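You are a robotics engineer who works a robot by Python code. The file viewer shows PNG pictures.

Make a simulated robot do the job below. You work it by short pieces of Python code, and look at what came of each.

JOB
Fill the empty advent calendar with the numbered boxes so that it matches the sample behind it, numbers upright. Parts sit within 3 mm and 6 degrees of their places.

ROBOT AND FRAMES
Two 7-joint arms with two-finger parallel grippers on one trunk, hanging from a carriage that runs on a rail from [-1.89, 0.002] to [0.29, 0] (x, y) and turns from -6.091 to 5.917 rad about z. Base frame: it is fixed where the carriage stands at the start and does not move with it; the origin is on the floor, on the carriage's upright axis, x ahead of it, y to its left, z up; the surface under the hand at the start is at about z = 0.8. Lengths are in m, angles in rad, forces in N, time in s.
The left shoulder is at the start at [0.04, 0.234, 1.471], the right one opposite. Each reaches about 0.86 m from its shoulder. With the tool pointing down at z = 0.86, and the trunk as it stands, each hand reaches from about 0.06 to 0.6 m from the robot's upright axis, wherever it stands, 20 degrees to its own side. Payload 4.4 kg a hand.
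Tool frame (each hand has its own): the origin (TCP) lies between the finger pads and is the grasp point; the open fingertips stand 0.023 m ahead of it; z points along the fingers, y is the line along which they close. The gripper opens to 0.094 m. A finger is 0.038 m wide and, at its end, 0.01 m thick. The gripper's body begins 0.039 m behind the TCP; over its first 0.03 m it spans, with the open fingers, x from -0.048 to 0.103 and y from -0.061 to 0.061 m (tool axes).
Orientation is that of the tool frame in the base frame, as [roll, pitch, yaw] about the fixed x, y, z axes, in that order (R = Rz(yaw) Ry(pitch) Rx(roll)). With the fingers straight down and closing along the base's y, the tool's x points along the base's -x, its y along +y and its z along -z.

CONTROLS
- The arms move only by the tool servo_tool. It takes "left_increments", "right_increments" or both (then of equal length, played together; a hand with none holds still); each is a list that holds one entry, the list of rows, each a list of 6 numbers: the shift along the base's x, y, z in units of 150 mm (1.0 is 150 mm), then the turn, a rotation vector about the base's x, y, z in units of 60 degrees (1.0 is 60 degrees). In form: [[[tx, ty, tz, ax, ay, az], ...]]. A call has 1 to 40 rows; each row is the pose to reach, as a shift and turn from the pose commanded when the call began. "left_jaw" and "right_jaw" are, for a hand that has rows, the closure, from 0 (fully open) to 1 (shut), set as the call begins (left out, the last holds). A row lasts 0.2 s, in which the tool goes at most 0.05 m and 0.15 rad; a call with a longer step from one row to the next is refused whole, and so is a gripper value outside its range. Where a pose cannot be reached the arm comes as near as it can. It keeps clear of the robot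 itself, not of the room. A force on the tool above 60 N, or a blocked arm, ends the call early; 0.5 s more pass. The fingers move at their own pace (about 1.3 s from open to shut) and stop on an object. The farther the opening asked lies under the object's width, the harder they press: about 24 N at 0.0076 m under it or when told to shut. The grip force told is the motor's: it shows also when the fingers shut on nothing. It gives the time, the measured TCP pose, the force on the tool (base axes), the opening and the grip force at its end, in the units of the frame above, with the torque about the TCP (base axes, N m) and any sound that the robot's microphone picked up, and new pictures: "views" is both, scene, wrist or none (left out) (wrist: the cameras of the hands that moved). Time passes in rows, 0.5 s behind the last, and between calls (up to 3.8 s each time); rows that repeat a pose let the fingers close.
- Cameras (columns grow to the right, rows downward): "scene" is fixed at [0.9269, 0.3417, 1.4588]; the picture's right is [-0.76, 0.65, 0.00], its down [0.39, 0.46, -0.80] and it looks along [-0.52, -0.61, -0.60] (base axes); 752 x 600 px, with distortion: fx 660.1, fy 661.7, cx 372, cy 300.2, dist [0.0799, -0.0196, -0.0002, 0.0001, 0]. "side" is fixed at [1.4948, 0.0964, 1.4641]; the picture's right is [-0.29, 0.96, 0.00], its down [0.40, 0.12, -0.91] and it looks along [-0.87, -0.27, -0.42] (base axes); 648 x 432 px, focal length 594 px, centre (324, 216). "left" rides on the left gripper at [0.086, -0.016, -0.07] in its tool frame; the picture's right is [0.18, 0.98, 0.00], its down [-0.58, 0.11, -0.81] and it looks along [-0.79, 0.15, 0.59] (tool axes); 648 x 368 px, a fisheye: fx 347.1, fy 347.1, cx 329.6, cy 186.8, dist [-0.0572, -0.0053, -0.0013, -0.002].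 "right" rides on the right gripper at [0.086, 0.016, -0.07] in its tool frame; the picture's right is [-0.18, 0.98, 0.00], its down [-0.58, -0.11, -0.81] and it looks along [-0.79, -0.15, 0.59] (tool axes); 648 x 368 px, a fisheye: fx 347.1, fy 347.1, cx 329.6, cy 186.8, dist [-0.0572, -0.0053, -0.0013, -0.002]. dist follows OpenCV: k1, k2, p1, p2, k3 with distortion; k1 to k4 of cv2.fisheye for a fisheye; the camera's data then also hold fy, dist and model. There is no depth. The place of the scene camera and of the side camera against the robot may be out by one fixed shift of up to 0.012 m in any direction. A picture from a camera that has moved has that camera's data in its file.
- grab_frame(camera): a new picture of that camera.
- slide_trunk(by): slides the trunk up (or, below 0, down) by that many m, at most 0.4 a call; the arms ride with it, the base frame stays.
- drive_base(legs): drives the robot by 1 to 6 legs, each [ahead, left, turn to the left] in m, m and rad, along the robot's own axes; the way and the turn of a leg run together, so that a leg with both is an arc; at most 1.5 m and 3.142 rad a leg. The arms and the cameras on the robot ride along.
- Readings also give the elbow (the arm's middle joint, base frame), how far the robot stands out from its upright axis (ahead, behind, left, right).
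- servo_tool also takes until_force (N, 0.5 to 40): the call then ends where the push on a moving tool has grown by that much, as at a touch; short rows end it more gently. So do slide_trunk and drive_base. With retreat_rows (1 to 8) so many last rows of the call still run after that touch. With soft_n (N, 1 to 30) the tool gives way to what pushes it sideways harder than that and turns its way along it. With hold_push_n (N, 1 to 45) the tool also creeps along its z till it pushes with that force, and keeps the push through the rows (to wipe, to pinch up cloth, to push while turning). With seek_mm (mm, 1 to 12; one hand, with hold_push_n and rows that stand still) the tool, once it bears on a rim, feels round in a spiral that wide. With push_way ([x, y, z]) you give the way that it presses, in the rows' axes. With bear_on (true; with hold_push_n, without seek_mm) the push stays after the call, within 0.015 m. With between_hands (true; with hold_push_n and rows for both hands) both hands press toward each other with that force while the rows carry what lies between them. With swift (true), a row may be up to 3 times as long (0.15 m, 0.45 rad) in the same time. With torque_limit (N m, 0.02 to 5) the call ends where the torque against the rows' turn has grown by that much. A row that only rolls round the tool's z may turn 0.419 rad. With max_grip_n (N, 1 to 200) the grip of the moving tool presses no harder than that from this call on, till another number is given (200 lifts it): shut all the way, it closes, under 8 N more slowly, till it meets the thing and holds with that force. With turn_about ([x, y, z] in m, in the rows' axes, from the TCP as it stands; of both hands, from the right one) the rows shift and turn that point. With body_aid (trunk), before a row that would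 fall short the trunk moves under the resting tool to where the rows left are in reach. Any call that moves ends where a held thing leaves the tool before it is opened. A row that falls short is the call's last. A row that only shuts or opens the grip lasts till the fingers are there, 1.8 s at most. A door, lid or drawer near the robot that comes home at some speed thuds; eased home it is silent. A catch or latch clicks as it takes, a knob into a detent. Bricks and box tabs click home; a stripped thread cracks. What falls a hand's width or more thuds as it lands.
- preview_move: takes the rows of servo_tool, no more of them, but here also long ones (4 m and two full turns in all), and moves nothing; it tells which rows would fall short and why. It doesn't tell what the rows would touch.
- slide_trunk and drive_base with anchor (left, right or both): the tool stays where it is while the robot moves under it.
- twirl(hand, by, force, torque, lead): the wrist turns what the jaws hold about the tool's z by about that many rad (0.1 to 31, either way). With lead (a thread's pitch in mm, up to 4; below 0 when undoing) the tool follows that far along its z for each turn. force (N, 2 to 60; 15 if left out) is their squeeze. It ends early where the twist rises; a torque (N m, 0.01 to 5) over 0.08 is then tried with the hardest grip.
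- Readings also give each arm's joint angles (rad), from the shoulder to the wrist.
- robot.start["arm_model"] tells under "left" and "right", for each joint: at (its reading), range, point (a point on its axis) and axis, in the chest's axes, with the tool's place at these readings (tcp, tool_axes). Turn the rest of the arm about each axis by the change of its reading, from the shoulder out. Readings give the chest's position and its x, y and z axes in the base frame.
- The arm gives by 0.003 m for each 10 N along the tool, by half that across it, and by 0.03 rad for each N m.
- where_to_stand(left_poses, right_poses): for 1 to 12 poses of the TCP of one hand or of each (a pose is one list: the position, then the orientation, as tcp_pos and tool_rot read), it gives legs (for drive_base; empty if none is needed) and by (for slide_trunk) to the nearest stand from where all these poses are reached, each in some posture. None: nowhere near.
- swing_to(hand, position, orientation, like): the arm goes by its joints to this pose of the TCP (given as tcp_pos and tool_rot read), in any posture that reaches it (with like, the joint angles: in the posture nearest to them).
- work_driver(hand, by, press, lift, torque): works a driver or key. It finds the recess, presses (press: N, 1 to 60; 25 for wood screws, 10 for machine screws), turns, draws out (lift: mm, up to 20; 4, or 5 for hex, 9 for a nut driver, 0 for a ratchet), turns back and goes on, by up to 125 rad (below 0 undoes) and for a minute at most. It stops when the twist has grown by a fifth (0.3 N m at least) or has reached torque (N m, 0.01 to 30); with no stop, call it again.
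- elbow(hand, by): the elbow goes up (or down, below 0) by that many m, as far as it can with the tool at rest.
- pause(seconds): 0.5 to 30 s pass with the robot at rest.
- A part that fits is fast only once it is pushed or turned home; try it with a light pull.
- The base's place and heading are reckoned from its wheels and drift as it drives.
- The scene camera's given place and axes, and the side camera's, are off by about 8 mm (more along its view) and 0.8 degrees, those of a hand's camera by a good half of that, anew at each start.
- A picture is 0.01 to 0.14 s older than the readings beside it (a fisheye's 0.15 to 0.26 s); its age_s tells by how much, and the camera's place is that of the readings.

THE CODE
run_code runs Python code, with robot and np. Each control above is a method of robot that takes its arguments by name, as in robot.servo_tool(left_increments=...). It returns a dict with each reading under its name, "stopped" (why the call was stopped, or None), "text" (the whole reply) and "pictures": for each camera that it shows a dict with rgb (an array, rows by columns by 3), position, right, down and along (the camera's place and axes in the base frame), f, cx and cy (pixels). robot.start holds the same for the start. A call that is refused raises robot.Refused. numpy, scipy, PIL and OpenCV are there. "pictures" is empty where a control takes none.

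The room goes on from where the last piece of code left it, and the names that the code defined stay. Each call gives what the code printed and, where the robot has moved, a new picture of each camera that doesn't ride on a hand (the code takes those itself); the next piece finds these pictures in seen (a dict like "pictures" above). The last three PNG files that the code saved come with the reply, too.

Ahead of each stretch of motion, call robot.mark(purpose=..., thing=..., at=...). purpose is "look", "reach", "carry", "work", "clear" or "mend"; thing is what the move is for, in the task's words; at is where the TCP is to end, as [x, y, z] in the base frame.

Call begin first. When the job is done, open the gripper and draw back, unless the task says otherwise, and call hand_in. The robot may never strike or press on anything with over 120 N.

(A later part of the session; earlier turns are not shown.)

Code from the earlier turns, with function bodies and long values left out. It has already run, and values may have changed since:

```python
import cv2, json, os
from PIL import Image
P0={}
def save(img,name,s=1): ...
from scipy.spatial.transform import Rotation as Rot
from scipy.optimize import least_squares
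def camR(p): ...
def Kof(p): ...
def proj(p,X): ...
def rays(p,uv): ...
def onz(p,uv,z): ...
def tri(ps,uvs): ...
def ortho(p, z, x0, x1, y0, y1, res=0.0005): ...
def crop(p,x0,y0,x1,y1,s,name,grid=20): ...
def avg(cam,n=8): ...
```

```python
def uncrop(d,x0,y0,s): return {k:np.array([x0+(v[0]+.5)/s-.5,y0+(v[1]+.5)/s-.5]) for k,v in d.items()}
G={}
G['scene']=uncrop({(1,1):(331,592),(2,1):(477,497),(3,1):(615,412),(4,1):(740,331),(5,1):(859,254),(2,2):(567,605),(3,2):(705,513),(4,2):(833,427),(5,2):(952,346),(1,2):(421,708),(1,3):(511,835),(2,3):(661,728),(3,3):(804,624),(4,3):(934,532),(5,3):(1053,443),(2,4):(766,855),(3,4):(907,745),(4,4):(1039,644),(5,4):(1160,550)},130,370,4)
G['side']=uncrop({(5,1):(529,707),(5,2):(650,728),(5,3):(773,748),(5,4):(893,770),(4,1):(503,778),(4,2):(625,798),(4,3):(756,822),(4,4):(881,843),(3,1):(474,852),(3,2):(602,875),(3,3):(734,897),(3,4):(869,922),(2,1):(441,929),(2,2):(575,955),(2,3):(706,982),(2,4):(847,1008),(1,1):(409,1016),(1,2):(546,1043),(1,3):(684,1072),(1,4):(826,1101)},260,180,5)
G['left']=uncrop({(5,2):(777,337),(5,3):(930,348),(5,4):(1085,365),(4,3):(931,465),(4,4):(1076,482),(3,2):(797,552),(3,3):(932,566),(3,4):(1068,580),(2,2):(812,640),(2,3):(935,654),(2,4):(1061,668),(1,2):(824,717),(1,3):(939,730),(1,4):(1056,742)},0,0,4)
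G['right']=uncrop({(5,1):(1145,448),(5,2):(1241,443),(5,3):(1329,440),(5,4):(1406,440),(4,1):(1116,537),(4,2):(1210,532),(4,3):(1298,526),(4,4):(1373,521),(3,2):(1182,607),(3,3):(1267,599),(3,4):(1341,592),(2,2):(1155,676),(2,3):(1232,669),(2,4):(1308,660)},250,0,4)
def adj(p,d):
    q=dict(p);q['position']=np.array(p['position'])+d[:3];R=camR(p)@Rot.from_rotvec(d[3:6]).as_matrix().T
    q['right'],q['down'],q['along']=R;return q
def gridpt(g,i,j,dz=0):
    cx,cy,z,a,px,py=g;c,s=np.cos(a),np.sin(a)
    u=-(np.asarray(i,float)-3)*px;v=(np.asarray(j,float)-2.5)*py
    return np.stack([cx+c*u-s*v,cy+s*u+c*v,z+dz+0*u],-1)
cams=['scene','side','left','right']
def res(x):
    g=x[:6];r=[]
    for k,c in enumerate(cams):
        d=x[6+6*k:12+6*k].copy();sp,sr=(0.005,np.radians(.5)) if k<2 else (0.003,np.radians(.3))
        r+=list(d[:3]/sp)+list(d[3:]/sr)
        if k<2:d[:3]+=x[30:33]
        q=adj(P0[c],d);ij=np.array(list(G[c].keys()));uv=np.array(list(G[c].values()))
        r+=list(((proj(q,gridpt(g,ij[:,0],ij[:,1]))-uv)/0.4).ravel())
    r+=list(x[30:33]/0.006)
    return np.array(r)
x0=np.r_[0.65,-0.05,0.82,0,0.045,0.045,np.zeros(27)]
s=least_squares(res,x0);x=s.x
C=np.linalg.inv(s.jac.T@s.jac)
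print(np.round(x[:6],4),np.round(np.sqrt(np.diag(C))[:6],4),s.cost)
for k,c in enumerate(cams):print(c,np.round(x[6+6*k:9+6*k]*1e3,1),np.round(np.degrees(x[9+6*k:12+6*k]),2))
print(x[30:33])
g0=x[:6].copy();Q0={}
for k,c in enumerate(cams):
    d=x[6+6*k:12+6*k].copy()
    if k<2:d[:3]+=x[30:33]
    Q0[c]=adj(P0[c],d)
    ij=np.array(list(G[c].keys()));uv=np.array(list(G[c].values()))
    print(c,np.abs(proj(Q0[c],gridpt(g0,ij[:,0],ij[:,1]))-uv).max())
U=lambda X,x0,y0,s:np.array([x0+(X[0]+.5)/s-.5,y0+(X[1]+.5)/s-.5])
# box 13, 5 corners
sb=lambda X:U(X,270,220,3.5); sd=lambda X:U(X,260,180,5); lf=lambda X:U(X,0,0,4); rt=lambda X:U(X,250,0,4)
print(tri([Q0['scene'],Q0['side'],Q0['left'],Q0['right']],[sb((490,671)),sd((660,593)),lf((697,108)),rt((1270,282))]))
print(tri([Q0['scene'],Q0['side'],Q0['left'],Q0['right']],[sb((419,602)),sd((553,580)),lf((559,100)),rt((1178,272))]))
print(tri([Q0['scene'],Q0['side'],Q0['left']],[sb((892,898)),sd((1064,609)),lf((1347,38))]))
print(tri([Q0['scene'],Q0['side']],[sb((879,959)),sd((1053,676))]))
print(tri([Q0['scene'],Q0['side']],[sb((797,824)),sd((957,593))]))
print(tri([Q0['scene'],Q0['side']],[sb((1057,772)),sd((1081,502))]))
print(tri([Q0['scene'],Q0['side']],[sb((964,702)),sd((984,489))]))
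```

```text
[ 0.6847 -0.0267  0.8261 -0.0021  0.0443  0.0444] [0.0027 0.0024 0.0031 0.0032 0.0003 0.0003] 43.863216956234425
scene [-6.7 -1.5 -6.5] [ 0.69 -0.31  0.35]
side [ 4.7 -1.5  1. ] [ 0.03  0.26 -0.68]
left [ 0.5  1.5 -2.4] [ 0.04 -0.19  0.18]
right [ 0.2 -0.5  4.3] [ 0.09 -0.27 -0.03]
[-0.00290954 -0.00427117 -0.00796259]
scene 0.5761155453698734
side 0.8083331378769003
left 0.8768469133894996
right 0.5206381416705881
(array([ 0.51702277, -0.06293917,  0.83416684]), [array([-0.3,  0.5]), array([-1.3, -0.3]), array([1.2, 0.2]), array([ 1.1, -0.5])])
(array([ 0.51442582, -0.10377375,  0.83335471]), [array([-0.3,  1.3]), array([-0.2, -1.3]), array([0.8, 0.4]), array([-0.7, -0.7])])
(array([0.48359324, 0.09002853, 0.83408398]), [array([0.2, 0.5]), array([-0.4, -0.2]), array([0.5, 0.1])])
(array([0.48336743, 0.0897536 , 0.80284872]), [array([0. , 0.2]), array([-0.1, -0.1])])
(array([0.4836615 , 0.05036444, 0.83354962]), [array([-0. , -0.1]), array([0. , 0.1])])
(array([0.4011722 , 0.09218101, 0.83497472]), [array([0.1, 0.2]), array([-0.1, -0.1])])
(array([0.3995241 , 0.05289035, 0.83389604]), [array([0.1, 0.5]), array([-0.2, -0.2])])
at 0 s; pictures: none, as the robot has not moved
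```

```python
CL={12:([(313,106),(468,66),(504,103),(347,146)],(420,118)),14:([(604,85),(676,106),(637,146),(563,123)],(643,121)),
15:([(681,170),(764,153),(802,197),(720,214)],(757,197)),23:([(104,170),(170,180),(125,226),(58,213)],(129,208)),
2:([(201,259),(252,300),(176,330),(126,290)],(202,310)),21:([(480,281),(552,317),(493,362),(422,325)],(508,330)),
6:([(384,339),(451,381),(303,478),(238,431)],(373,392)),11:([(414,464),(483,516),(406,566),(338,511)],(431,528)),
5:([(504,560),(571,622),(490,671),(419,602)],(523,598)),4:([(528,408),(620,393),(659,455),(565,470)],(563,435)),
10:([(678,294),(752,332),(693,380),(620,339)],(712,345)),20:([(750,277),(809,323),(957,256),None],(828,268)),
7:([(911,325),(991,370),(927,417),(849,368)],(904,379)),9:([(1014,273),(1090,316),(1031,360),(955,314)],(1052,324)),
18:([(837,395),(910,448),(762,543),(687,486)],(780,478)),17:([(951,474),(1037,527),(973,576),(887,521)],(945,540)),
8:([(847,574),(937,629),(869,685),(780,627)],(843,647)),13:([(693,704),(773,778),(686,836),(607,759)],(716,788)),
16:([(964,702),(1057,772),(892,898),(797,824)],(958,818)),19:([(1107,565),(1201,619),(1133,679),(1039,620)],(1155,634)),
22:([(1210,494),(1320,524),(1296,595),(1184,562)],(1248,564)),3:([(1333,405),(1427,447),(1375,504),(1280,459)],(1387,464)),
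24:([(1042,396),(1104,452),(1270,394),None],(1190,410))}
# layout: number -> (col,row,width,height)
LAY={7:(0,0,1,1),19:(1,0,1,1),16:(2,0,2,1),23:(4,0,1,1),11:(5,0,1,1),18:(0,1,1,2),2:(1,1,1,1),21:(2,1,1,1),9:(3,1,1,1),13:(4,1,1,1),4:(5,1,1,1),
10:(1,2,1,1),6:(2,2,1,2),24:(3,2,2,1),15:(5,2,1,1),5:(0,3,1,1),14:(1,3,1,1),22:(3,3,1,1),1:(4,3,1,1),20:(5,3,1,2),12:(0,4,2,1),3:(2,4,1,1),17:(3,4,1,1),8:(4,4,1,1)}
assert sorted(LAY)==list(range(1,25))
wrap=lambda a:(a+np.pi)%(2*np.pi)-np.pi
B={}  # x,y,yaw ; yaw=0 when the underline is toward +y (as in the calendar)
def boxfrom(pts,ul):
    c=pts.mean(0);e=np.roll(pts,-1,0)-pts;L=np.linalg.norm(e,axis=1)
    a=np.angle(np.sum(L*np.exp(4j*np.arctan2(e[:,1],e[:,0]))))/4
    d=ul-c;au=np.arctan2(d[1],d[0])-np.pi/2
    a=a+np.round(wrap(au-a)/(np.pi/2))*np.pi/2
    return np.r_[c,wrap(a)],L
for n,(cs,ul) in CL.items():
    pts=[onz(Q0['scene'],sb(c),0.834)[0,:2] for c in cs if c]
    if len(pts)==3: pts.append(pts[0]+pts[2]-pts[1])
    B[n],L=boxfrom(np.array(pts),onz(Q0['scene'],sb(ul),0.834)[0,:2])
    print(n,np.round(B[n][:2],4),round(np.degrees(B[n][2]),1),np.round(L*1e3,1))
a=onz(Q0['scene'],sb((823,72)),.834)[0,:2];b=onz(Q0['scene'],sb((772,108)),.834)[0,:2]
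print(a,b,onz(Q0['side'],[sd(c) for c in [(437,177),(453,145),(525,149),(520,182)]],.834))
crop(P0['scene'],480,230,540,310,12,'c1.png',10)
crop(P0['side'],310,200,400,250,12,'c2.png',10)
save(ortho(Q0['scene'],0.834,0.1,0.85,-0.42,0.14,0.0005),'ortho.png')
```

```text
12 [ 0.2995 -0.3547] -14.4 [83.5 36.4 83.5 37.4]
14 [ 0.2281 -0.2838] 18.3 [37.5 40.1 38.2 39.7]
15 [ 0.2257 -0.2086] -20.4 [42.2 37.  40.7 36.8]
23 [ 0.4513 -0.3832] 27.8 [31.7 39.6 32.2 37.9]
2 [ 0.4684 -0.3046] -3.2 [37.  37.3 35.6 38. ]
21 [ 0.3828 -0.2094] 9.4 [38.4 39.8 37.6 39.8]
6 [ 0.4636 -0.2058] 94.4 [38.3 83.3 38.  82.5]
11 [ 0.4849 -0.1418] 1.4 [38.9 40.2 38.9 39.8]
5 [ 0.4953 -0.0827] 85.8 [38.8 38.6 41.5 38.8]
4 [ 0.3979 -0.1309] -114.3 [39.  39.2 38.6 38.7]
10 [ 0.3257 -0.1487] 7.3 [38.1 42.1 38.  41.1]
20 [ 0.235 -0.135] -96.9 [37.6 85.4 37.6 85.4]
7 [ 0.2684 -0.0724] -88.0 [39.7 43.2 39.8 41.7]
9 [ 0.2072 -0.0676] 1.2 [38.7 42.7 39.1 42.1]
18 [ 0.3506 -0.0643] -91.5 [39.4 84.6 39.6 86. ]
17 [ 0.3282 -0.0041] -88.3 [39.2 39.4 39.  39.6]
8 [0.4001 0.0061] -86.2 [38.8 39.7 38.5 39.3]
13 [0.4941 0.012 ] -3.6 [39.8 40.3 39.6 40.5]
16 [0.4416 0.071 ] -0.9 [39.2 83.1 38.7 85. ]
19 [0.3247 0.0632] 2.7 [37.7 43.2 38.1 42.3]
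22 [0.2536 0.0708] -67.0 [39.3 42.6 39.  42. ]
3 [0.1798 0.0672] 6.8 [37.  45.  37.1 44.6]
24 [ 0.2085 -0.0017] -14.7 [37.1 82.7 37.1 82.7]
[ 0.12600659 -0.24670682] [ 0.16869843 -0.24133098] [[ 0.16339931 -0.24061715  0.834     ]
 [ 0.12198216 -0.24267516  0.834     ]
 [ 0.11625334 -0.20562825  0.834     ]
 [ 0.15728165 -0.19884019  0.834     ]]
at 0 s; pictures: c1.png, c2.png, ortho.png
```

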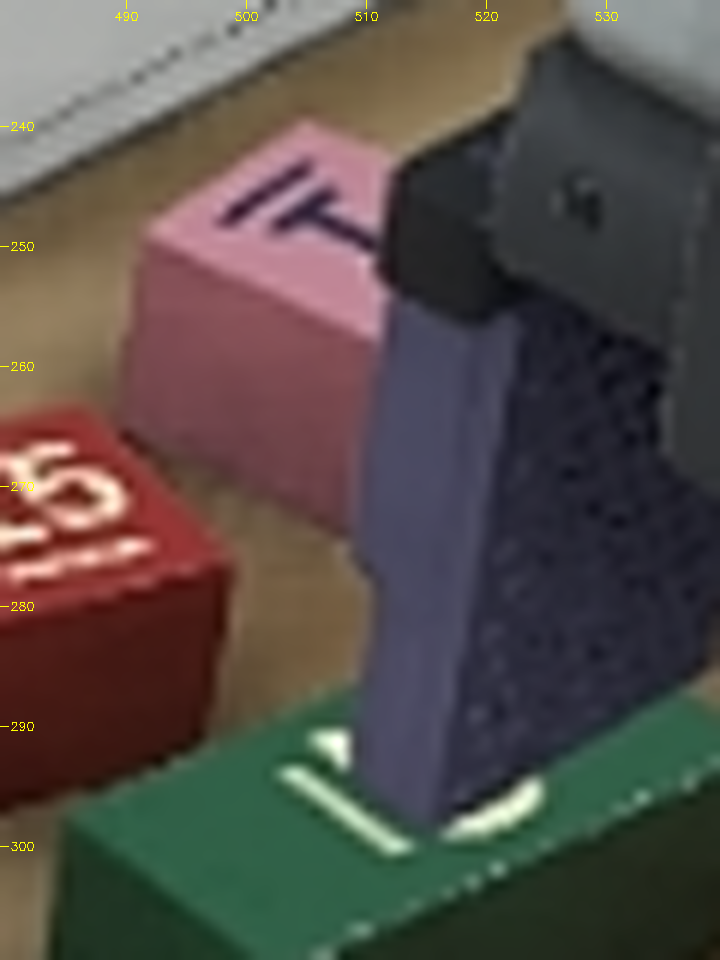

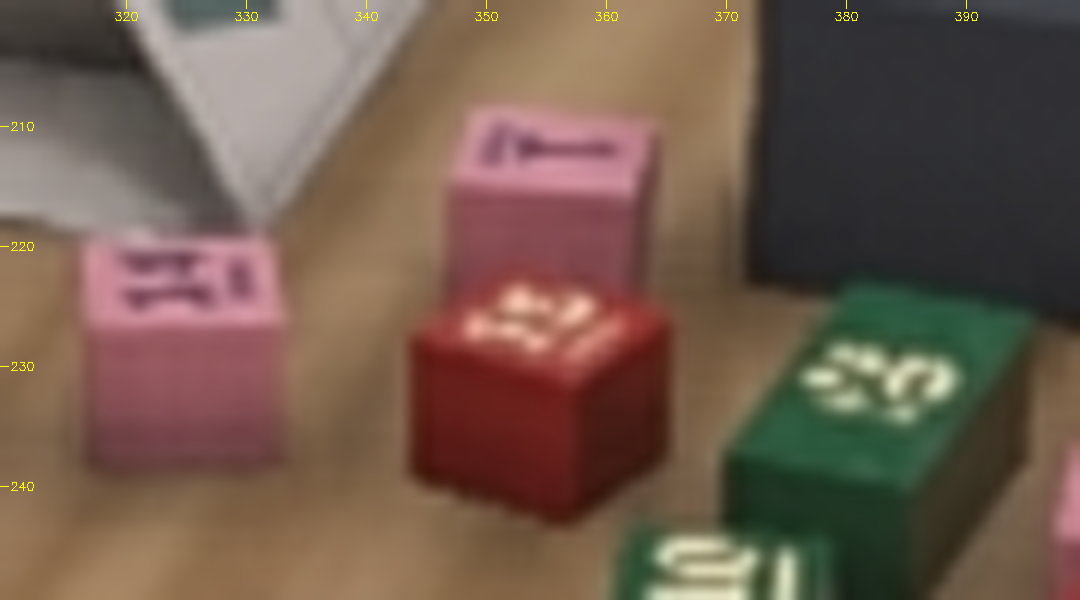

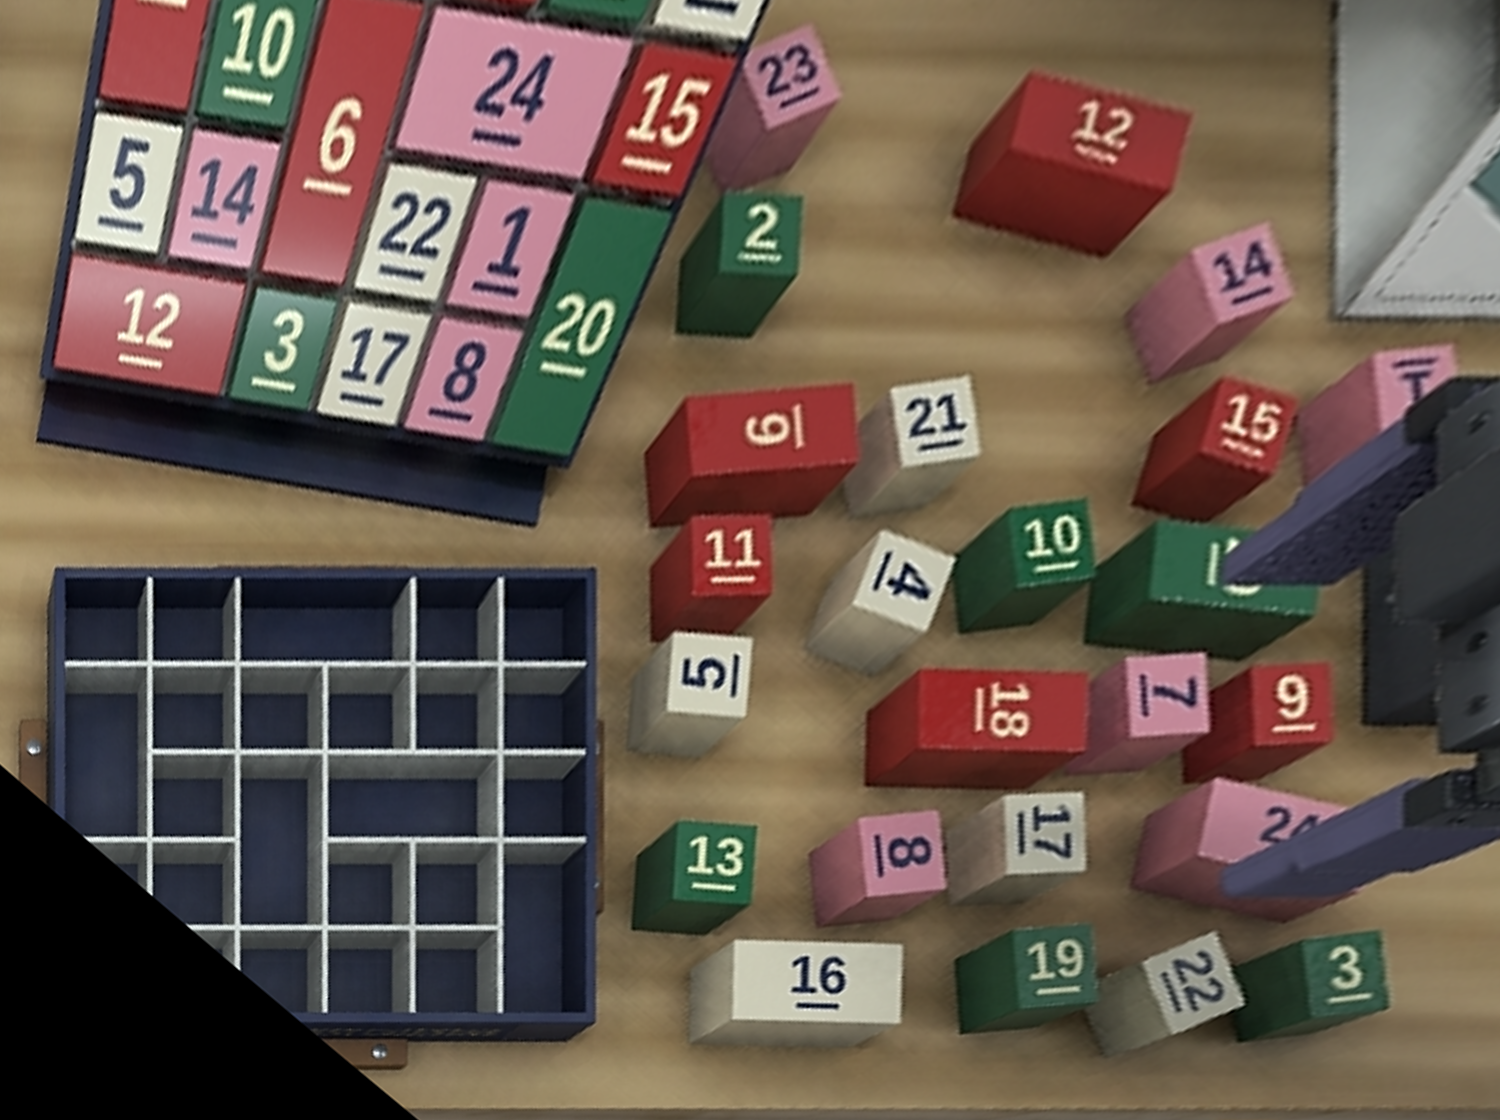

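```python
from scipy.ndimage import map_coordinates, gaussian_filter
B[1]=np.array([0.1445,-0.224,np.radians(-173)])
DIM=dict(w=0.040,l=0.0843,h=0.032,zt=0.802)
def bsize(n,D=None):
    D=D or DIM;c,r,w,h=LAY[n];return np.array([D['l'] if w==2 else D['w'],D['l'] if h==2 else D['w'],D['h']])
def Rz(a):c,s=np.cos(a),np.sin(a);return np.array([[c,-s,0],[s,c,0],[0,0,1.]])
def bpose(b,z0=None,D=None):
    D=D or DIM
    return np.array([b[0],b[1],(D['zt'] if z0 is None else z0)+D['h']/2]),Rz(b[2])
# unit cube edges: (axis, signs for the two other axes)
EDG=[(a,s1,s2) for a in range(3) for s1 in(-1,1) for s2 in(-1,1)]
def hitbox(o,X,c,R,sz,eps=0.0004):
    ol=(o-c)@R;dl=(X-c)@R-ol;h=sz/2-eps
    with np.errstate(divide='ignore',invalid='ignore'):
        t1=(-h-ol)/dl;t2=(h-ol)/dl
    tn=np.minimum(t1,t2).max(1);tf=np.maximum(t1,t2).min(1)
    return (tn<tf)&(tn<1)&(tf>0)
def edge_samples(p,c,R,sz,step=2.5,margin=0.12,skipbottom=False):
    """unit-cube coordinates and directions of visible edge samples"""
    ol=(p['position']-c)@R;Us=[];Ds=[];Ty=[]
    for a,s1,s2 in EDG:
        o=[k for k in range(3) if k!=a]
        v1=s1*ol[o[0]]>sz[o[0]]/2;v2=s2*ol[o[1]]>sz[o[1]]/2
        if not(v1 or v2):continue
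        e=np.zeros((2,3));e[:,o[0]]=s1*.5;e[:,o[1]]=s2*.5;e[:,a]=[-.5,.5]
        ty='v' if a==2 else('t' if s2>0 else 'b')
        if skipbottom and ty=='b':continue
        uv=proj(p,c+(e*sz)@R.T);L=np.linalg.norm(uv[1]-uv[0]);n=int(min(L,200)/step)
        if n<2:continue
        m=margin*0.04/sz[a];t=np.linspace(m,1-m,n)[:,None];Us.append(e[0]+t*(e[1]-e[0]));d=np.zeros((n,3));d[:,a]=1;Ds.append(d);Ty+=[ty+('i' if v1 and v2 else 's')]*n
    if not Us:return np.zeros((0,3)),np.zeros((0,3)),np.array([])
    return np.vstack(Us),np.vstack(Ds),np.array(Ty)
def prep(p,sig=0.6):
    if '_f' not in p:
        p['_f']=gaussian_filter(p['rgb'].astype(float),(sig,sig,0))
    return p['_f']
def profiles(p,uv,nn,ts,tw=1):
    f=prep(p);tt=np.c_[-nn[:,1],nn[:,0]];out=0
    for k in np.arange(-tw,tw+1):
        q=uv[:,None,:]+ts[None,:,None]*nn[:,None,:]+k*tt[:,None,:]
        out=out+np.stack([map_coordinates(f[:,:,ch],[q[...,1],q[...,0]],order=1,mode='nearest') for ch in range(3)],-1)
    return out/(2*tw+1)
def normals(p,X,D):
    uv=proj(p,X);t=proj(p,X+1e-4*D)-uv;t/=np.linalg.norm(t,axis=1)[:,None];return uv,np.c_[-t[:,1],t[:,0]]
def find_edges(p,X,D,rng=3,thr=4):
    uv,nn=normals(p,X,D);ts=np.arange(-rng-1.5,rng+1.51,0.25)
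    pr=profiles(p,uv,nn,ts);g=np.linalg.norm(pr[:,4:]-pr[:,:-4],axis=2);tg=ts[2:-2]
    w=np.exp(-.5*(tg/(rng*1.0))**2);gi=g*w;gi[:,:4]=0;gi[:,-4:]=0
    pk=np.zeros_like(g,bool);pk[:,1:-1]=(g[:,1:-1]>=g[:,:-2])&(g[:,1:-1]>=g[:,2:]);k=np.argmax(gi*pk,1)
    ar=np.arange(len(k));k=np.clip(k,3,len(tg)-4);st=g[ar,k]
    idx=k[:,None]+np.arange(-3,4);gg=np.maximum(g[ar[:,None],idx]-0.6*st[:,None],0)
    t=(gg*tg[idx]).sum(1)/np.maximum(gg.sum(1),1e-9)
    H,W=p['rgb'].shape[:2]
    ok=(st>thr)&pk[ar,k]&(uv[:,0]>3)&(uv[:,0]<W-4)&(uv[:,1]>3)&(uv[:,1]<H-4)
    if p.get('model')=='fisheye': ok&=np.hypot(uv[:,0]-p['cx'],uv[:,1]-p['cy'])<335
    if 'mask' in p:
        ii=np.clip(uv.round().astype(int),0,[W-1,H-1]);ok&=~p['mask'][ii[:,1],ii[:,0]]
    return uv+t[:,None]*nn,nn,ok,st
def polymask(shape,polys):
    m=np.zeros(shape[:2],np.uint8)
    for q in polys:cv2.fillPoly(m,[np.array(q,np.int32)],1)
    return cv2.dilate(m,np.ones((5,5),np.uint8))>0
P0['scene']['mask']=polymask((600,752),[[(511,240),(530,200),(660,200),(652,290),(625,345),(606,354),(597,349),(609,300),(540,286),(516,299),(509,295)],[(30,270),(264,213),(318,377),(110,465)]])
P0['side']['mask']=polymask((432,648),[[(200,230),(255,208),(319,303),(240,395)],[(348,303),(468,323),(454,431),(303,400)]])
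P0['left']['mask']=np.zeros((368,648),bool);P0['right']['mask']=np.zeros((368,648),bool)
# ridge (divider) measurement
SEG=[]
occ=np.zeros((6,5),int)
for n,(c,r,w,h) in LAY.items():occ[c:c+w,r:r+h]=n
for i in range(1,6):
    for j in range(5):
        if occ[i-1,j]!=occ[i,j]:SEG.append(((i,j),(i,j+1)))
for j in range(1,5):
    for i in range(6):
        if occ[i,j-1]!=occ[i,j]:SEG.append(((i,j),(i+1,j)))
def draw(p,boxes,name,s=2,roi=None,pts=None,segs=None):
    img=p['rgb'];x0,y0,x1,y1=roi or (0,0,img.shape[1],img.shape[0])
    c=cv2.resize(np.ascontiguousarray(img[y0:y1,x0:x1]),None,fx=s,fy=s,interpolation=cv2.INTER_CUBIC)
    T=lambda uv:np.clip(((uv-[x0,y0]+.5)*s-.5)*16,-1e6,1e6).round().astype(np.int32)
    for cc,R,sz in boxes:
        ol=(p['position']-cc)@R
        for a,s1,s2 in EDG:
            o=[k for k in range(3) if k!=a]
            if not(s1*ol[o[0]]>sz[o[0]]/2 or s2*ol[o[1]]>sz[o[1]]/2):continue
            e=np.zeros((8,3));e[:,o[0]]=s1*.5;e[:,o[1]]=s2*.5;e[:,a]=np.linspace(-.5,.5,8)
            X=cc+(e*sz)@R.T
            if (((X-p['position'])@p['along'])/np.linalg.norm(X-p['position'],axis=1)).min()<0.35:continue
            cv2.polylines(c,[T(proj(p,X))],False,(0,255,255),1,cv2.LINE_AA,4)
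    for a,b in (segs or []):
        X=a+np.linspace(0,1,8)[:,None]*(b-a)
        if (((X-p['position'])@p['along'])/np.linalg.norm(X-p['position'],axis=1)).min()<0.35:continue
        cv2.polylines(c,[T(proj(p,X))],False,(255,0,0),1,cv2.LINE_AA,4)
    if pts is not None:
        for q in T(pts):cv2.circle(c,tuple(int(v) for v in q),16,(255,255,0),-1,cv2.LINE_AA,4)
    if name:Image.fromarray(c).save(name)
    return c
def allboxes(Bd,D=None):return [(*bpose(b,D=D),bsize(n,D)) for n,b in Bd.items()]
def gsegs(g):return [(gridpt(g,*a),gridpt(g,*b)) for a,b in SEG]
draw(Q0['scene'],allboxes(B),'o1.png',3.5,(270,220,700,510),segs=gsegs(g0))
draw(Q0['side'],allboxes(B),'o2.png',5,(260,180,500,340),segs=gsegs(g0))
draw(Q0['right'],allboxes(B),'o3.png',4,(250,0,648,230),segs=gsegs(g0))
```

```text
at 0 s; pictures: o1.png, o2.png, o3.png
```

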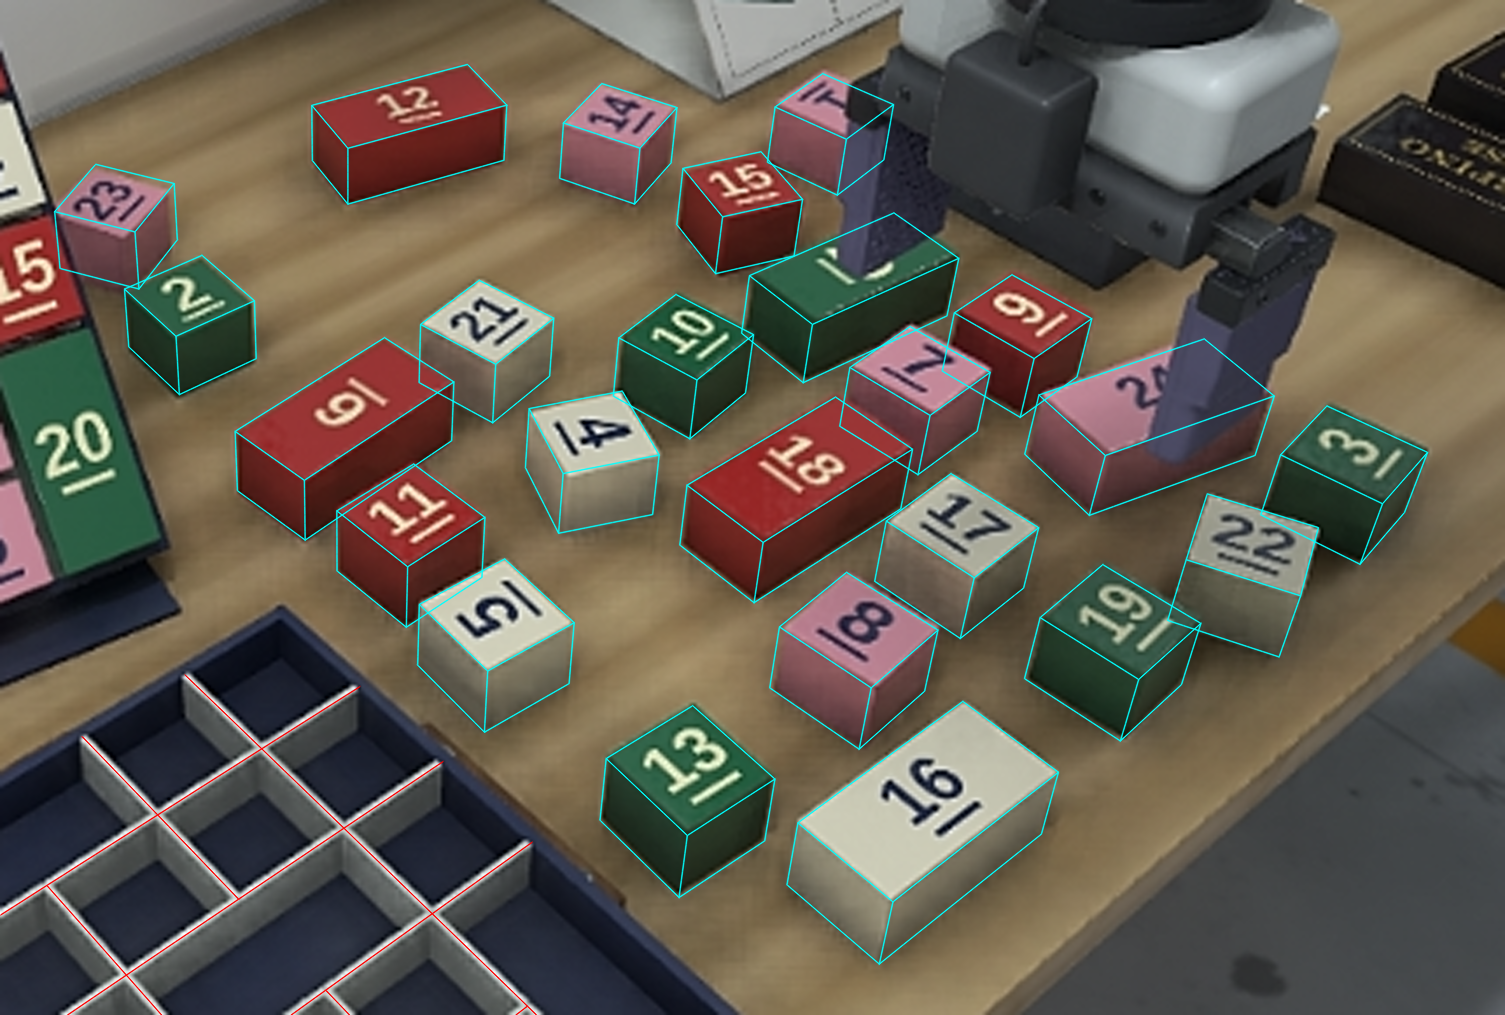

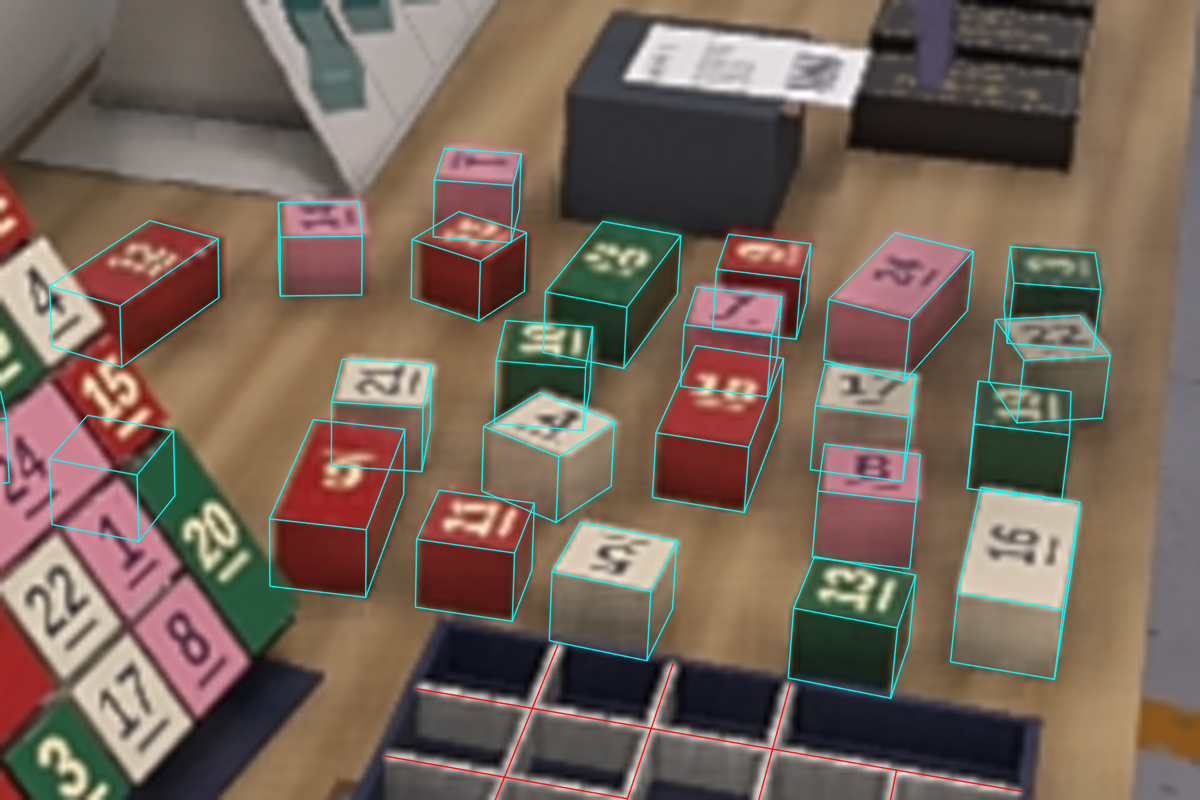

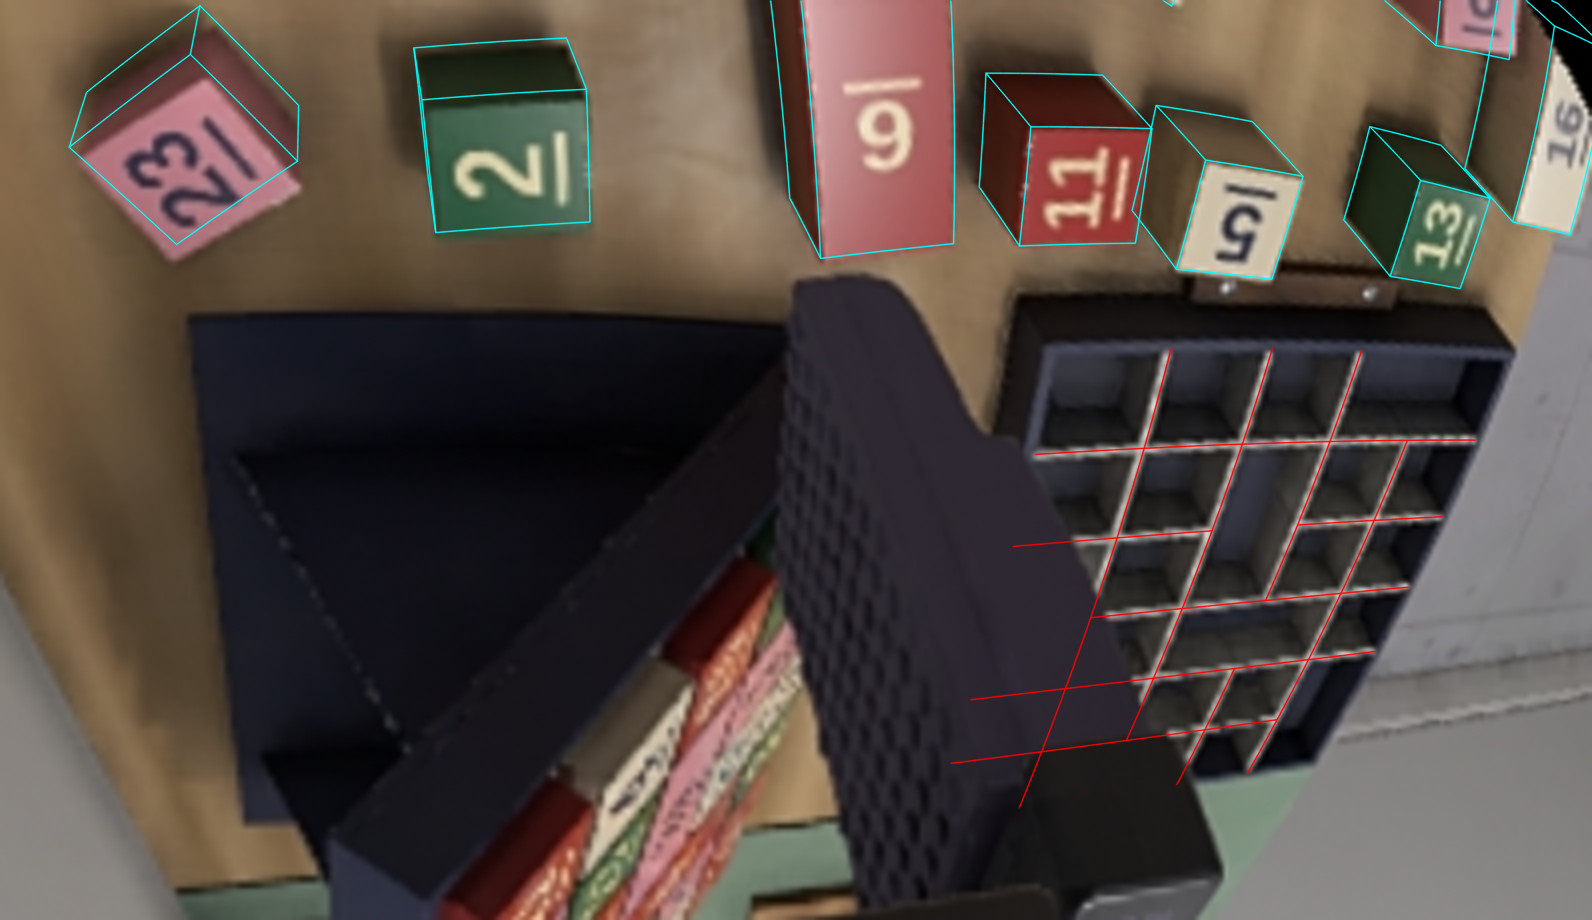

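```python
B[23][2]=np.radians(38);B[23][0]+=0.003
def fingermask(p):
    return p['mask']
P0['left']['mask']=polymask((368,648),[[(165,72),(190,72),(198,140),(175,245),(540,265),(548,368),(70,368),(78,200),(110,150),(130,115)],[(465,113),(425,175),(440,272),(548,272),(510,160)]])
P0['right']['mask']=polymask((368,648),[[(447,68),(475,68),(505,110),(557,215),(535,368),(108,368),(108,230),(160,115),(190,110),(226,170),(212,250),(465,228),(443,130)]])
def grid_samples(p,g,step=3):
    out=[]
    for a,b in SEG:
        a=np.array(a,float);b=np.array(b,float);uv=proj(p,gridpt(g,[a[0],b[0]],[a[1],b[1]]));n=int(min(np.linalg.norm(uv[1]-uv[0]),150)/step)
        if n<2:continue
        t=np.linspace(.15,.85,n)[:,None];out.append(np.c_[a+t*(b-a),np.tile(b-a,(n,1))])
    return np.vstack(out)
def gdir(g,S):
    d=gridpt(g,S[:,0]+S[:,2],S[:,1]+S[:,3])-gridpt(g,S[:,0],S[:,1]);return d/np.linalg.norm(d,axis=1)[:,None]
def inpic(p,uv):
    H,W=p['rgb'].shape[:2]
    ok=(uv[:,0]>3)&(uv[:,0]<W-4)&(uv[:,1]>3)&(uv[:,1]<H-4)
    if p.get('model')=='fisheye': ok&=np.hypot(uv[:,0]-p['cx'],uv[:,1]-p['cy'])<335
    if 'mask' in p:
        ii=np.clip(uv.round().astype(int),0,[W-1,H-1]);ok&=~p['mask'][ii[:,1],ii[:,0]]
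    return ok
def find_ridges(p,X,D,rng=3):
    uv,nn=normals(p,X,D);ts=np.arange(-rng-3,rng+3.01,0.25)
    pr=profiles(p,uv,nn,ts).min(2);m=np.abs(ts)<=rng;k=np.argmax(pr*m,1);ar=np.arange(len(k))
    idx=np.clip(k[:,None]+np.arange(-12,13),0,len(ts)-1);w=pr[ar[:,None],idx];pkv=pr[ar,k]
    lo=np.maximum(w[:,:12].min(1),w[:,13:].min(1));gg=np.maximum(w-(lo+0.5*(pkv-lo))[:,None],0)
    t=(gg*ts[idx]).sum(1)/np.maximum(gg.sum(1),1e-9)
    return uv+t[:,None]*nn,nn,(pkv-lo>20)&(pkv>100)&inpic(p,uv),pkv
NS=sorted(B)
def unpack(x):
    g=x[:6];Q={}
    for k,c in enumerate(cams):
        d=x[6+6*k:12+6*k].copy()
        if k<2:d[:3]+=x[30:33]
        Q[c]=adj(P0[c],d)
    D=dict(w=x[33],l=x[34],h=x[35],zt=x[36]);return g,Q,D,{n:x[37+3*i:40+3*i] for i,n in enumerate(NS)}
xx=np.r_[x,0.039,0.0833,0.031,0.803,np.concatenate([B[n] for n in NS])]
for c in cams:prep(P0[c])
for it,rng in enumerate([3,3,2,1.5,1.5]):
    g,Q,D,Bd=unpack(xx);M={};bx=allboxes(Bd,D)
    for c in cams:
        p=Q[c];L=[]
        for i,n in enumerate(NS):
            cc,R,sz=bx[i];Uu,Dd,ty=edge_samples(p,cc,R,sz,step=2)
            if not len(Uu):continue
            X=cc+(Uu*sz)@R.T;vis=np.ones(len(X),bool)
            for k,b in enumerate(bx):
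                if k!=i:vis&=~hitbox(p['position'],X,*b,eps=-0.002)
            q,nn,ok,st=find_edges(p,X,Dd@R.T,rng);ok&=vis
            L.append(np.c_[np.full(ok.sum(),i),Uu[ok],q[ok],nn[ok],np.where(np.char.startswith(ty[ok],'b'),0.5,1)])
        S=grid_samples(p,g);pp=dict(p)
        if c=='side':pp.pop('mask')
        q,nn,ok,st=find_ridges(pp,gridpt(g,S[:,0],S[:,1]),gdir(g,S),2)
        M[c]=(np.vstack(L),np.c_[S[ok,:2],q[ok],nn[ok]])
    def res2(x,det=False):
        g,Q,D,Bd=unpack(x);r=[];bx=allboxes(Bd,D);Cc=np.array([b[0] for b in bx]);RR=np.array([b[1] for b in bx]);SZ=np.array([b[2] for b in bx]);pri=[]
        for k,c in enumerate(cams):
            d=x[6+6*k:12+6*k];sp,sr=(0.005,np.radians(.5)) if k<2 else (0.003,np.radians(.3))
            pri+=[d[:3]/sp,d[3:]/sr];E,S=M[c];i=E[:,0].astype(int)
            X=Cc[i]+np.einsum('nij,nj->ni',RR[i],E[:,1:4]*SZ[i])
            r.append(((proj(Q[c],X)-E[:,4:6])*E[:,6:8]).sum(1)*E[:,8]);r.append(((proj(Q[c],gridpt(g,S[:,0],S[:,1]))-S[:,2:4])*S[:,4:6]).sum(1))
        if det:return r
        r=np.concatenate(r)/0.4;r=np.sign(r)*np.sqrt(np.log1p(r*r))/2
        return np.concatenate([r]+pri+[x[30:33]/0.006,(x[37:]-xx[37:])/np.tile([.01,.01,.3],24)])
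    s=least_squares(res2,xx,x_scale=np.r_[[.001]*37,np.tile([.001,.001,.02],24)],max_nfev=15);xx=s.x
    print(it,np.round(xx[:6],4),np.round(xx[33:37],4),[round(float(np.median(np.abs(r))),2) for r in res2(xx,True)])
g0,Q0,DIM,B=unpack(xx);B={n:b.copy() for n,b in B.items()}
for k,c in enumerate(cams):print(c,np.round(xx[6+6*k:9+6*k]*1e3,1),np.round(np.degrees(xx[9+6*k:12+6*k]),2))
for n in NS:print(n,np.round(B[n][:2],4),round(np.degrees(B[n][2]),1))
draw(Q0['scene'],allboxes(B),'o1.png',3.5,(270,220,700,510),segs=gsegs(g0))
draw(Q0['right'],allboxes(B),'o3.png',4,(250,0,648,230),segs=gsegs(g0))
```

```text
0 [ 0.6855 -0.0275  0.8282 -0.0013  0.0444  0.0445] [0.0395 0.0839 0.033  0.8035] [0.1, 0.03, 0.23, 0.05, 0.15, 0.09, 0.23, 0.06]
1 [ 0.6854 -0.0274  0.8282 -0.001   0.0444  0.0445] [0.0396 0.084  0.0331 0.8034] [0.1, 0.03, 0.23, 0.05, 0.15, 0.1, 0.18, 0.07]
2 [ 6.854e-01 -2.740e-02  8.280e-01 -7.000e-04  4.440e-02  4.450e-02] [0.0396 0.084  0.0332 0.803 ] [0.09, 0.03, 0.2, 0.05, 0.15, 0.1, 0.15, 0.06]
3 [ 6.855e-01 -2.750e-02  8.280e-01 -6.000e-04  4.440e-02  4.450e-02] [0.0396 0.084  0.0332 0.8031] [0.09, 0.03, 0.2, 0.05, 0.15, 0.1, 0.14, 0.06]
4 [ 6.855e-01 -2.760e-02  8.280e-01 -6.000e-04  4.440e-02  4.450e-02] [0.0396 0.084  0.0332 0.8031] [0.09, 0.03, 0.2, 0.05, 0.15, 0.1, 0.14, 0.06]
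scene [-6.5 -3.3 -6. ] [ 0.89 -0.27  0.33]
side [ 5.5 -0.1  2.8] [ 0.24  0.22 -0.45]
left [ 1.3  0.3 -1.7] [-0.01 -0.27  0.28]
right [-1.   1.   2.9] [ 0.07 -0.68 -0.14]
1 [ 0.1427 -0.2266] -174.3
2 [ 0.4709 -0.3033] -4.3
3 [0.177  0.0663] 7.1
4 [ 0.3988 -0.1303] -112.6
5 [ 0.4963 -0.0833] 85.1
6 [ 0.4648 -0.2055] 94.7
7 [ 0.2666 -0.0733] -86.4
8 [0.3994 0.006 ] -84.0
9 [ 0.2042 -0.0688] 3.8
10 [ 0.325  -0.1489] 7.1
11 [ 0.485  -0.1429] 1.7
12 [ 0.3011 -0.3543] -14.8
13 [0.4936 0.0106] -3.9
14 [ 0.23   -0.2835] 19.9
15 [ 0.2264 -0.2078] -17.1
16 [0.4417 0.0701] -1.3
17 [ 0.3279 -0.0042] -87.7
18 [ 0.3492 -0.0656] -91.2
19 [0.3226 0.0623] 5.2
20 [ 0.2325 -0.1366] -95.9
21 [ 0.3833 -0.2096] 8.4
22 [0.2533 0.0707] -67.3
23 [ 0.457  -0.3815] 22.9
24 [ 0.2062 -0.0033] -12.7
at 0 s; pictures: o1.png, o3.png
```

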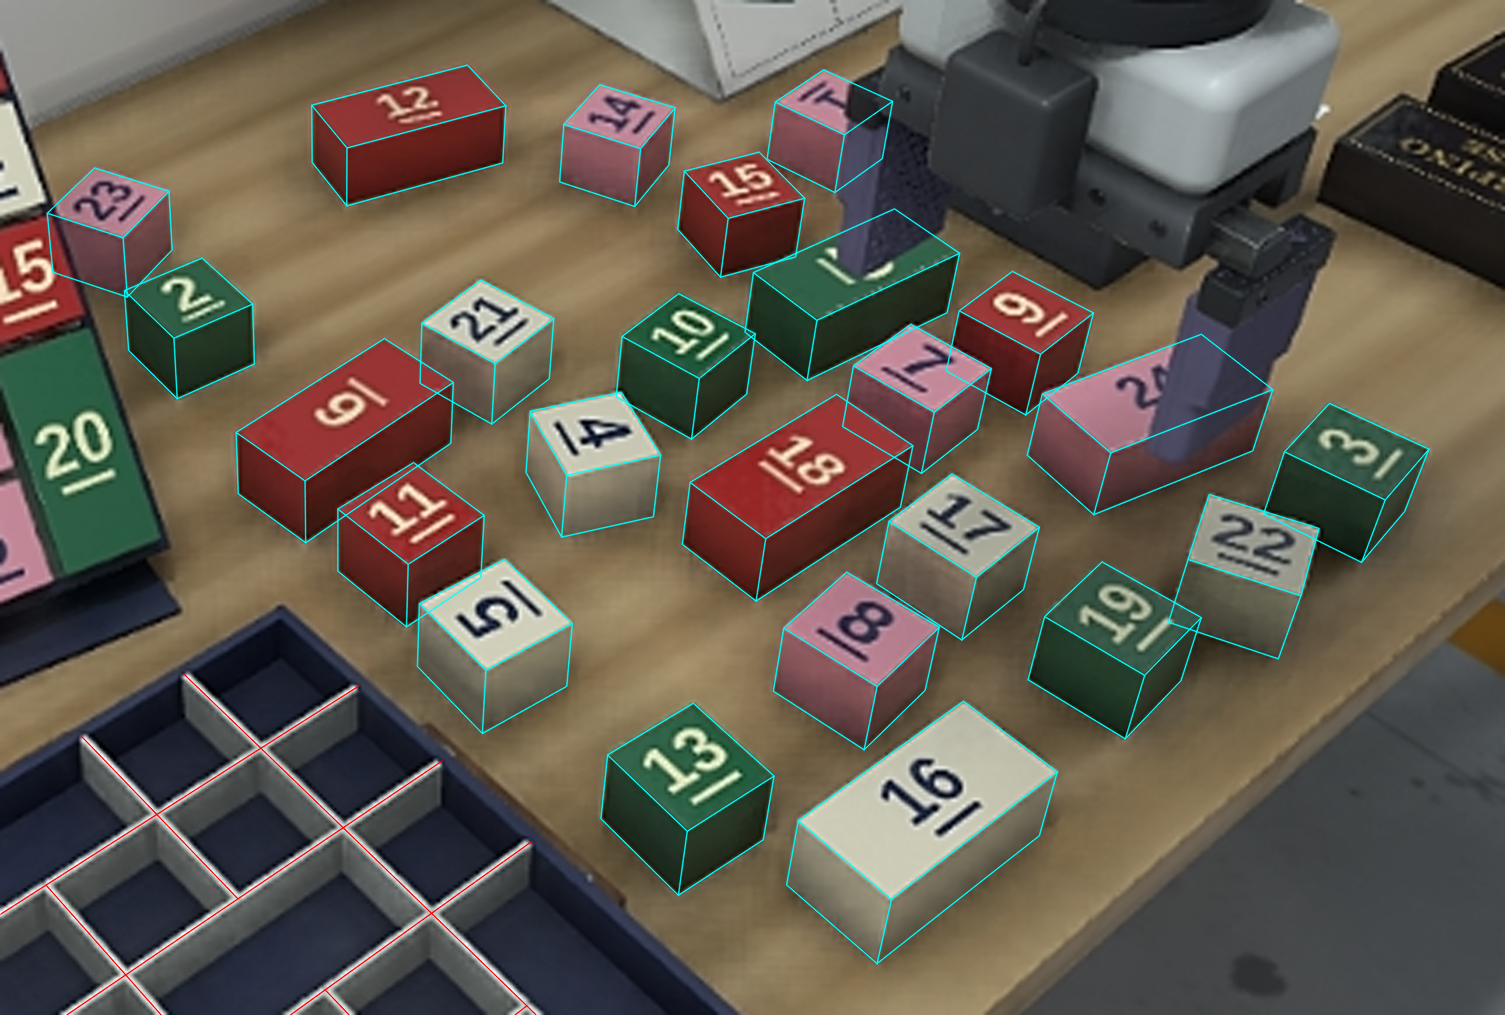

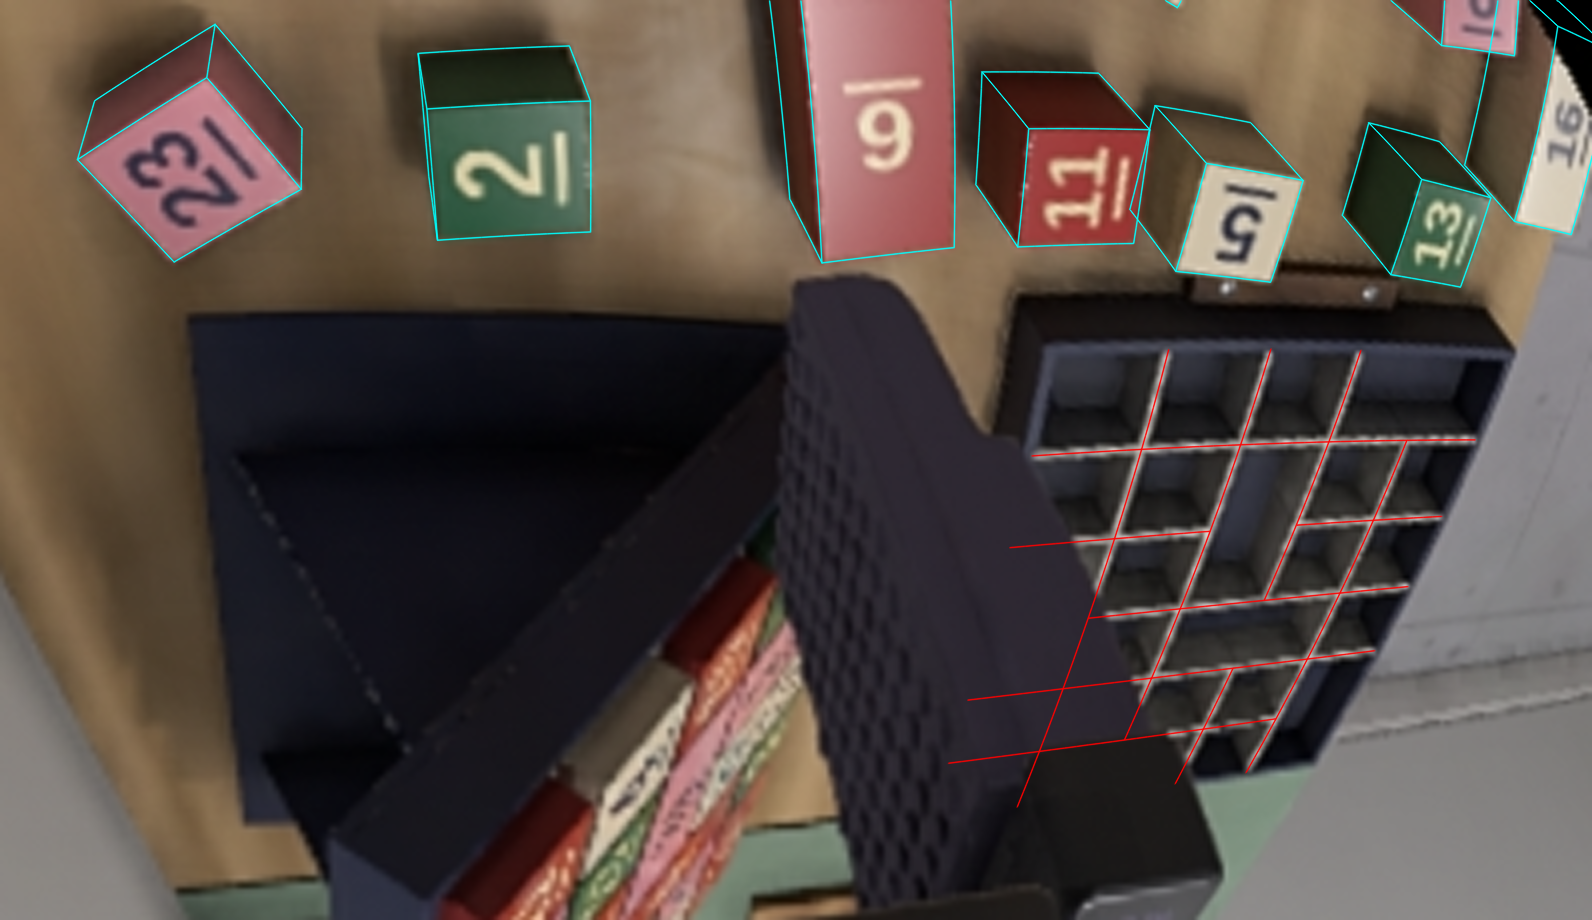

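```python
crop(P0['side'],130,90,500,432,4,'side_c.png')
p=Q0['scene']
# profile down the divider face, and across the top
for (i,j,ax) in [(2.5,2,'y'),(3.5,2,'y'),(4.5,4,'y'),(1.5,3,'y'),(3,2.5,'x'),(5,2.5,'x')]:
    X0=gridpt(g0,i,j);off=np.array([0,.0012,0]) if ax=='y' else np.array([.0012,0,0])
    dz=np.arange(0.004,-0.03,-0.0005);uv=proj(p,X0+off+dz[:,None]*[0,0,1])
    v=map_coordinates(p['rgb'][:,:,1].astype(float),[uv[:,1],uv[:,0]],order=1)
    gr=np.diff(v);k=np.argmin(gr[20:])+20;print(i,j,'floor depth',round(dz[k]-.00025,4))
    t=np.arange(-.004,.0041,.0002);e=off/.0012;uv=proj(p,X0+t[:,None]*e)
    v=map_coordinates(p['rgb'][:,:,1].astype(float),[uv[:,1],uv[:,0]],order=1);gr=np.diff(v);print('  top edges',round(t[np.argmax(gr)]+.0001,4),round(t[np.argmin(gr)]+.0001,4))
sc=lambda X:U(X,130,370,4)
print(tri([Q0['scene'],Q0['side'],Q0['left'],Q0['right']],[sc((881,92)),sd((441,618)),lf((477,196)),rt((1043,345))]))
print(tri([Q0['scene'],Q0['side'],Q0['left'],Q0['right']],[sc((1415,572)),sd((1042,718)),lf((1292,243)),rt((1515,349))]))
print(tri([Q0['scene'],Q0['side']],[sc((81,574)),sd((217,1085))]))
print(gridpt(g0,[6,6,0],[0,5,0]))
```

```text
2.5 2 floor depth -0.0208
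  top edges -0.0013 0.0009
3.5 2 floor depth -0.0208
  top edges -0.0015 0.0015
4.5 4 floor depth -0.0208
  top edges -0.0015 0.0009
1.5 3 floor depth -0.0208
  top edges -0.0015 0.0009
3 2.5 floor depth -0.0198
  top edges -0.0013 0.0009
5 2.5 floor depth -0.0213
  top edges -0.0017 0.0013
(array([ 0.54910584, -0.14201153,  0.82806215]), [array([0.1, 0.3]), array([-0.4,  0.2]), array([-0.4, -0. ]), array([ 0.7, -0. ])])
(array([0.54843679, 0.08738516, 0.8278432 ]), [array([ 0.1, -0.5]), array([0. , 0.3]), array([ 0.1, -0. ]), array([0. , 0.1])])
(array([ 0.82235709, -0.1415404 ,  0.82854501]), [array([0. , 0.1]), array([-0.1, -0.1])])
[[ 0.55211694 -0.13867332  0.82795076]
 [ 0.55224666  0.0837053   0.82795076]
 [ 0.81875796 -0.13882886  0.82795076]]
at 0 s; pictures: side_c.png
```

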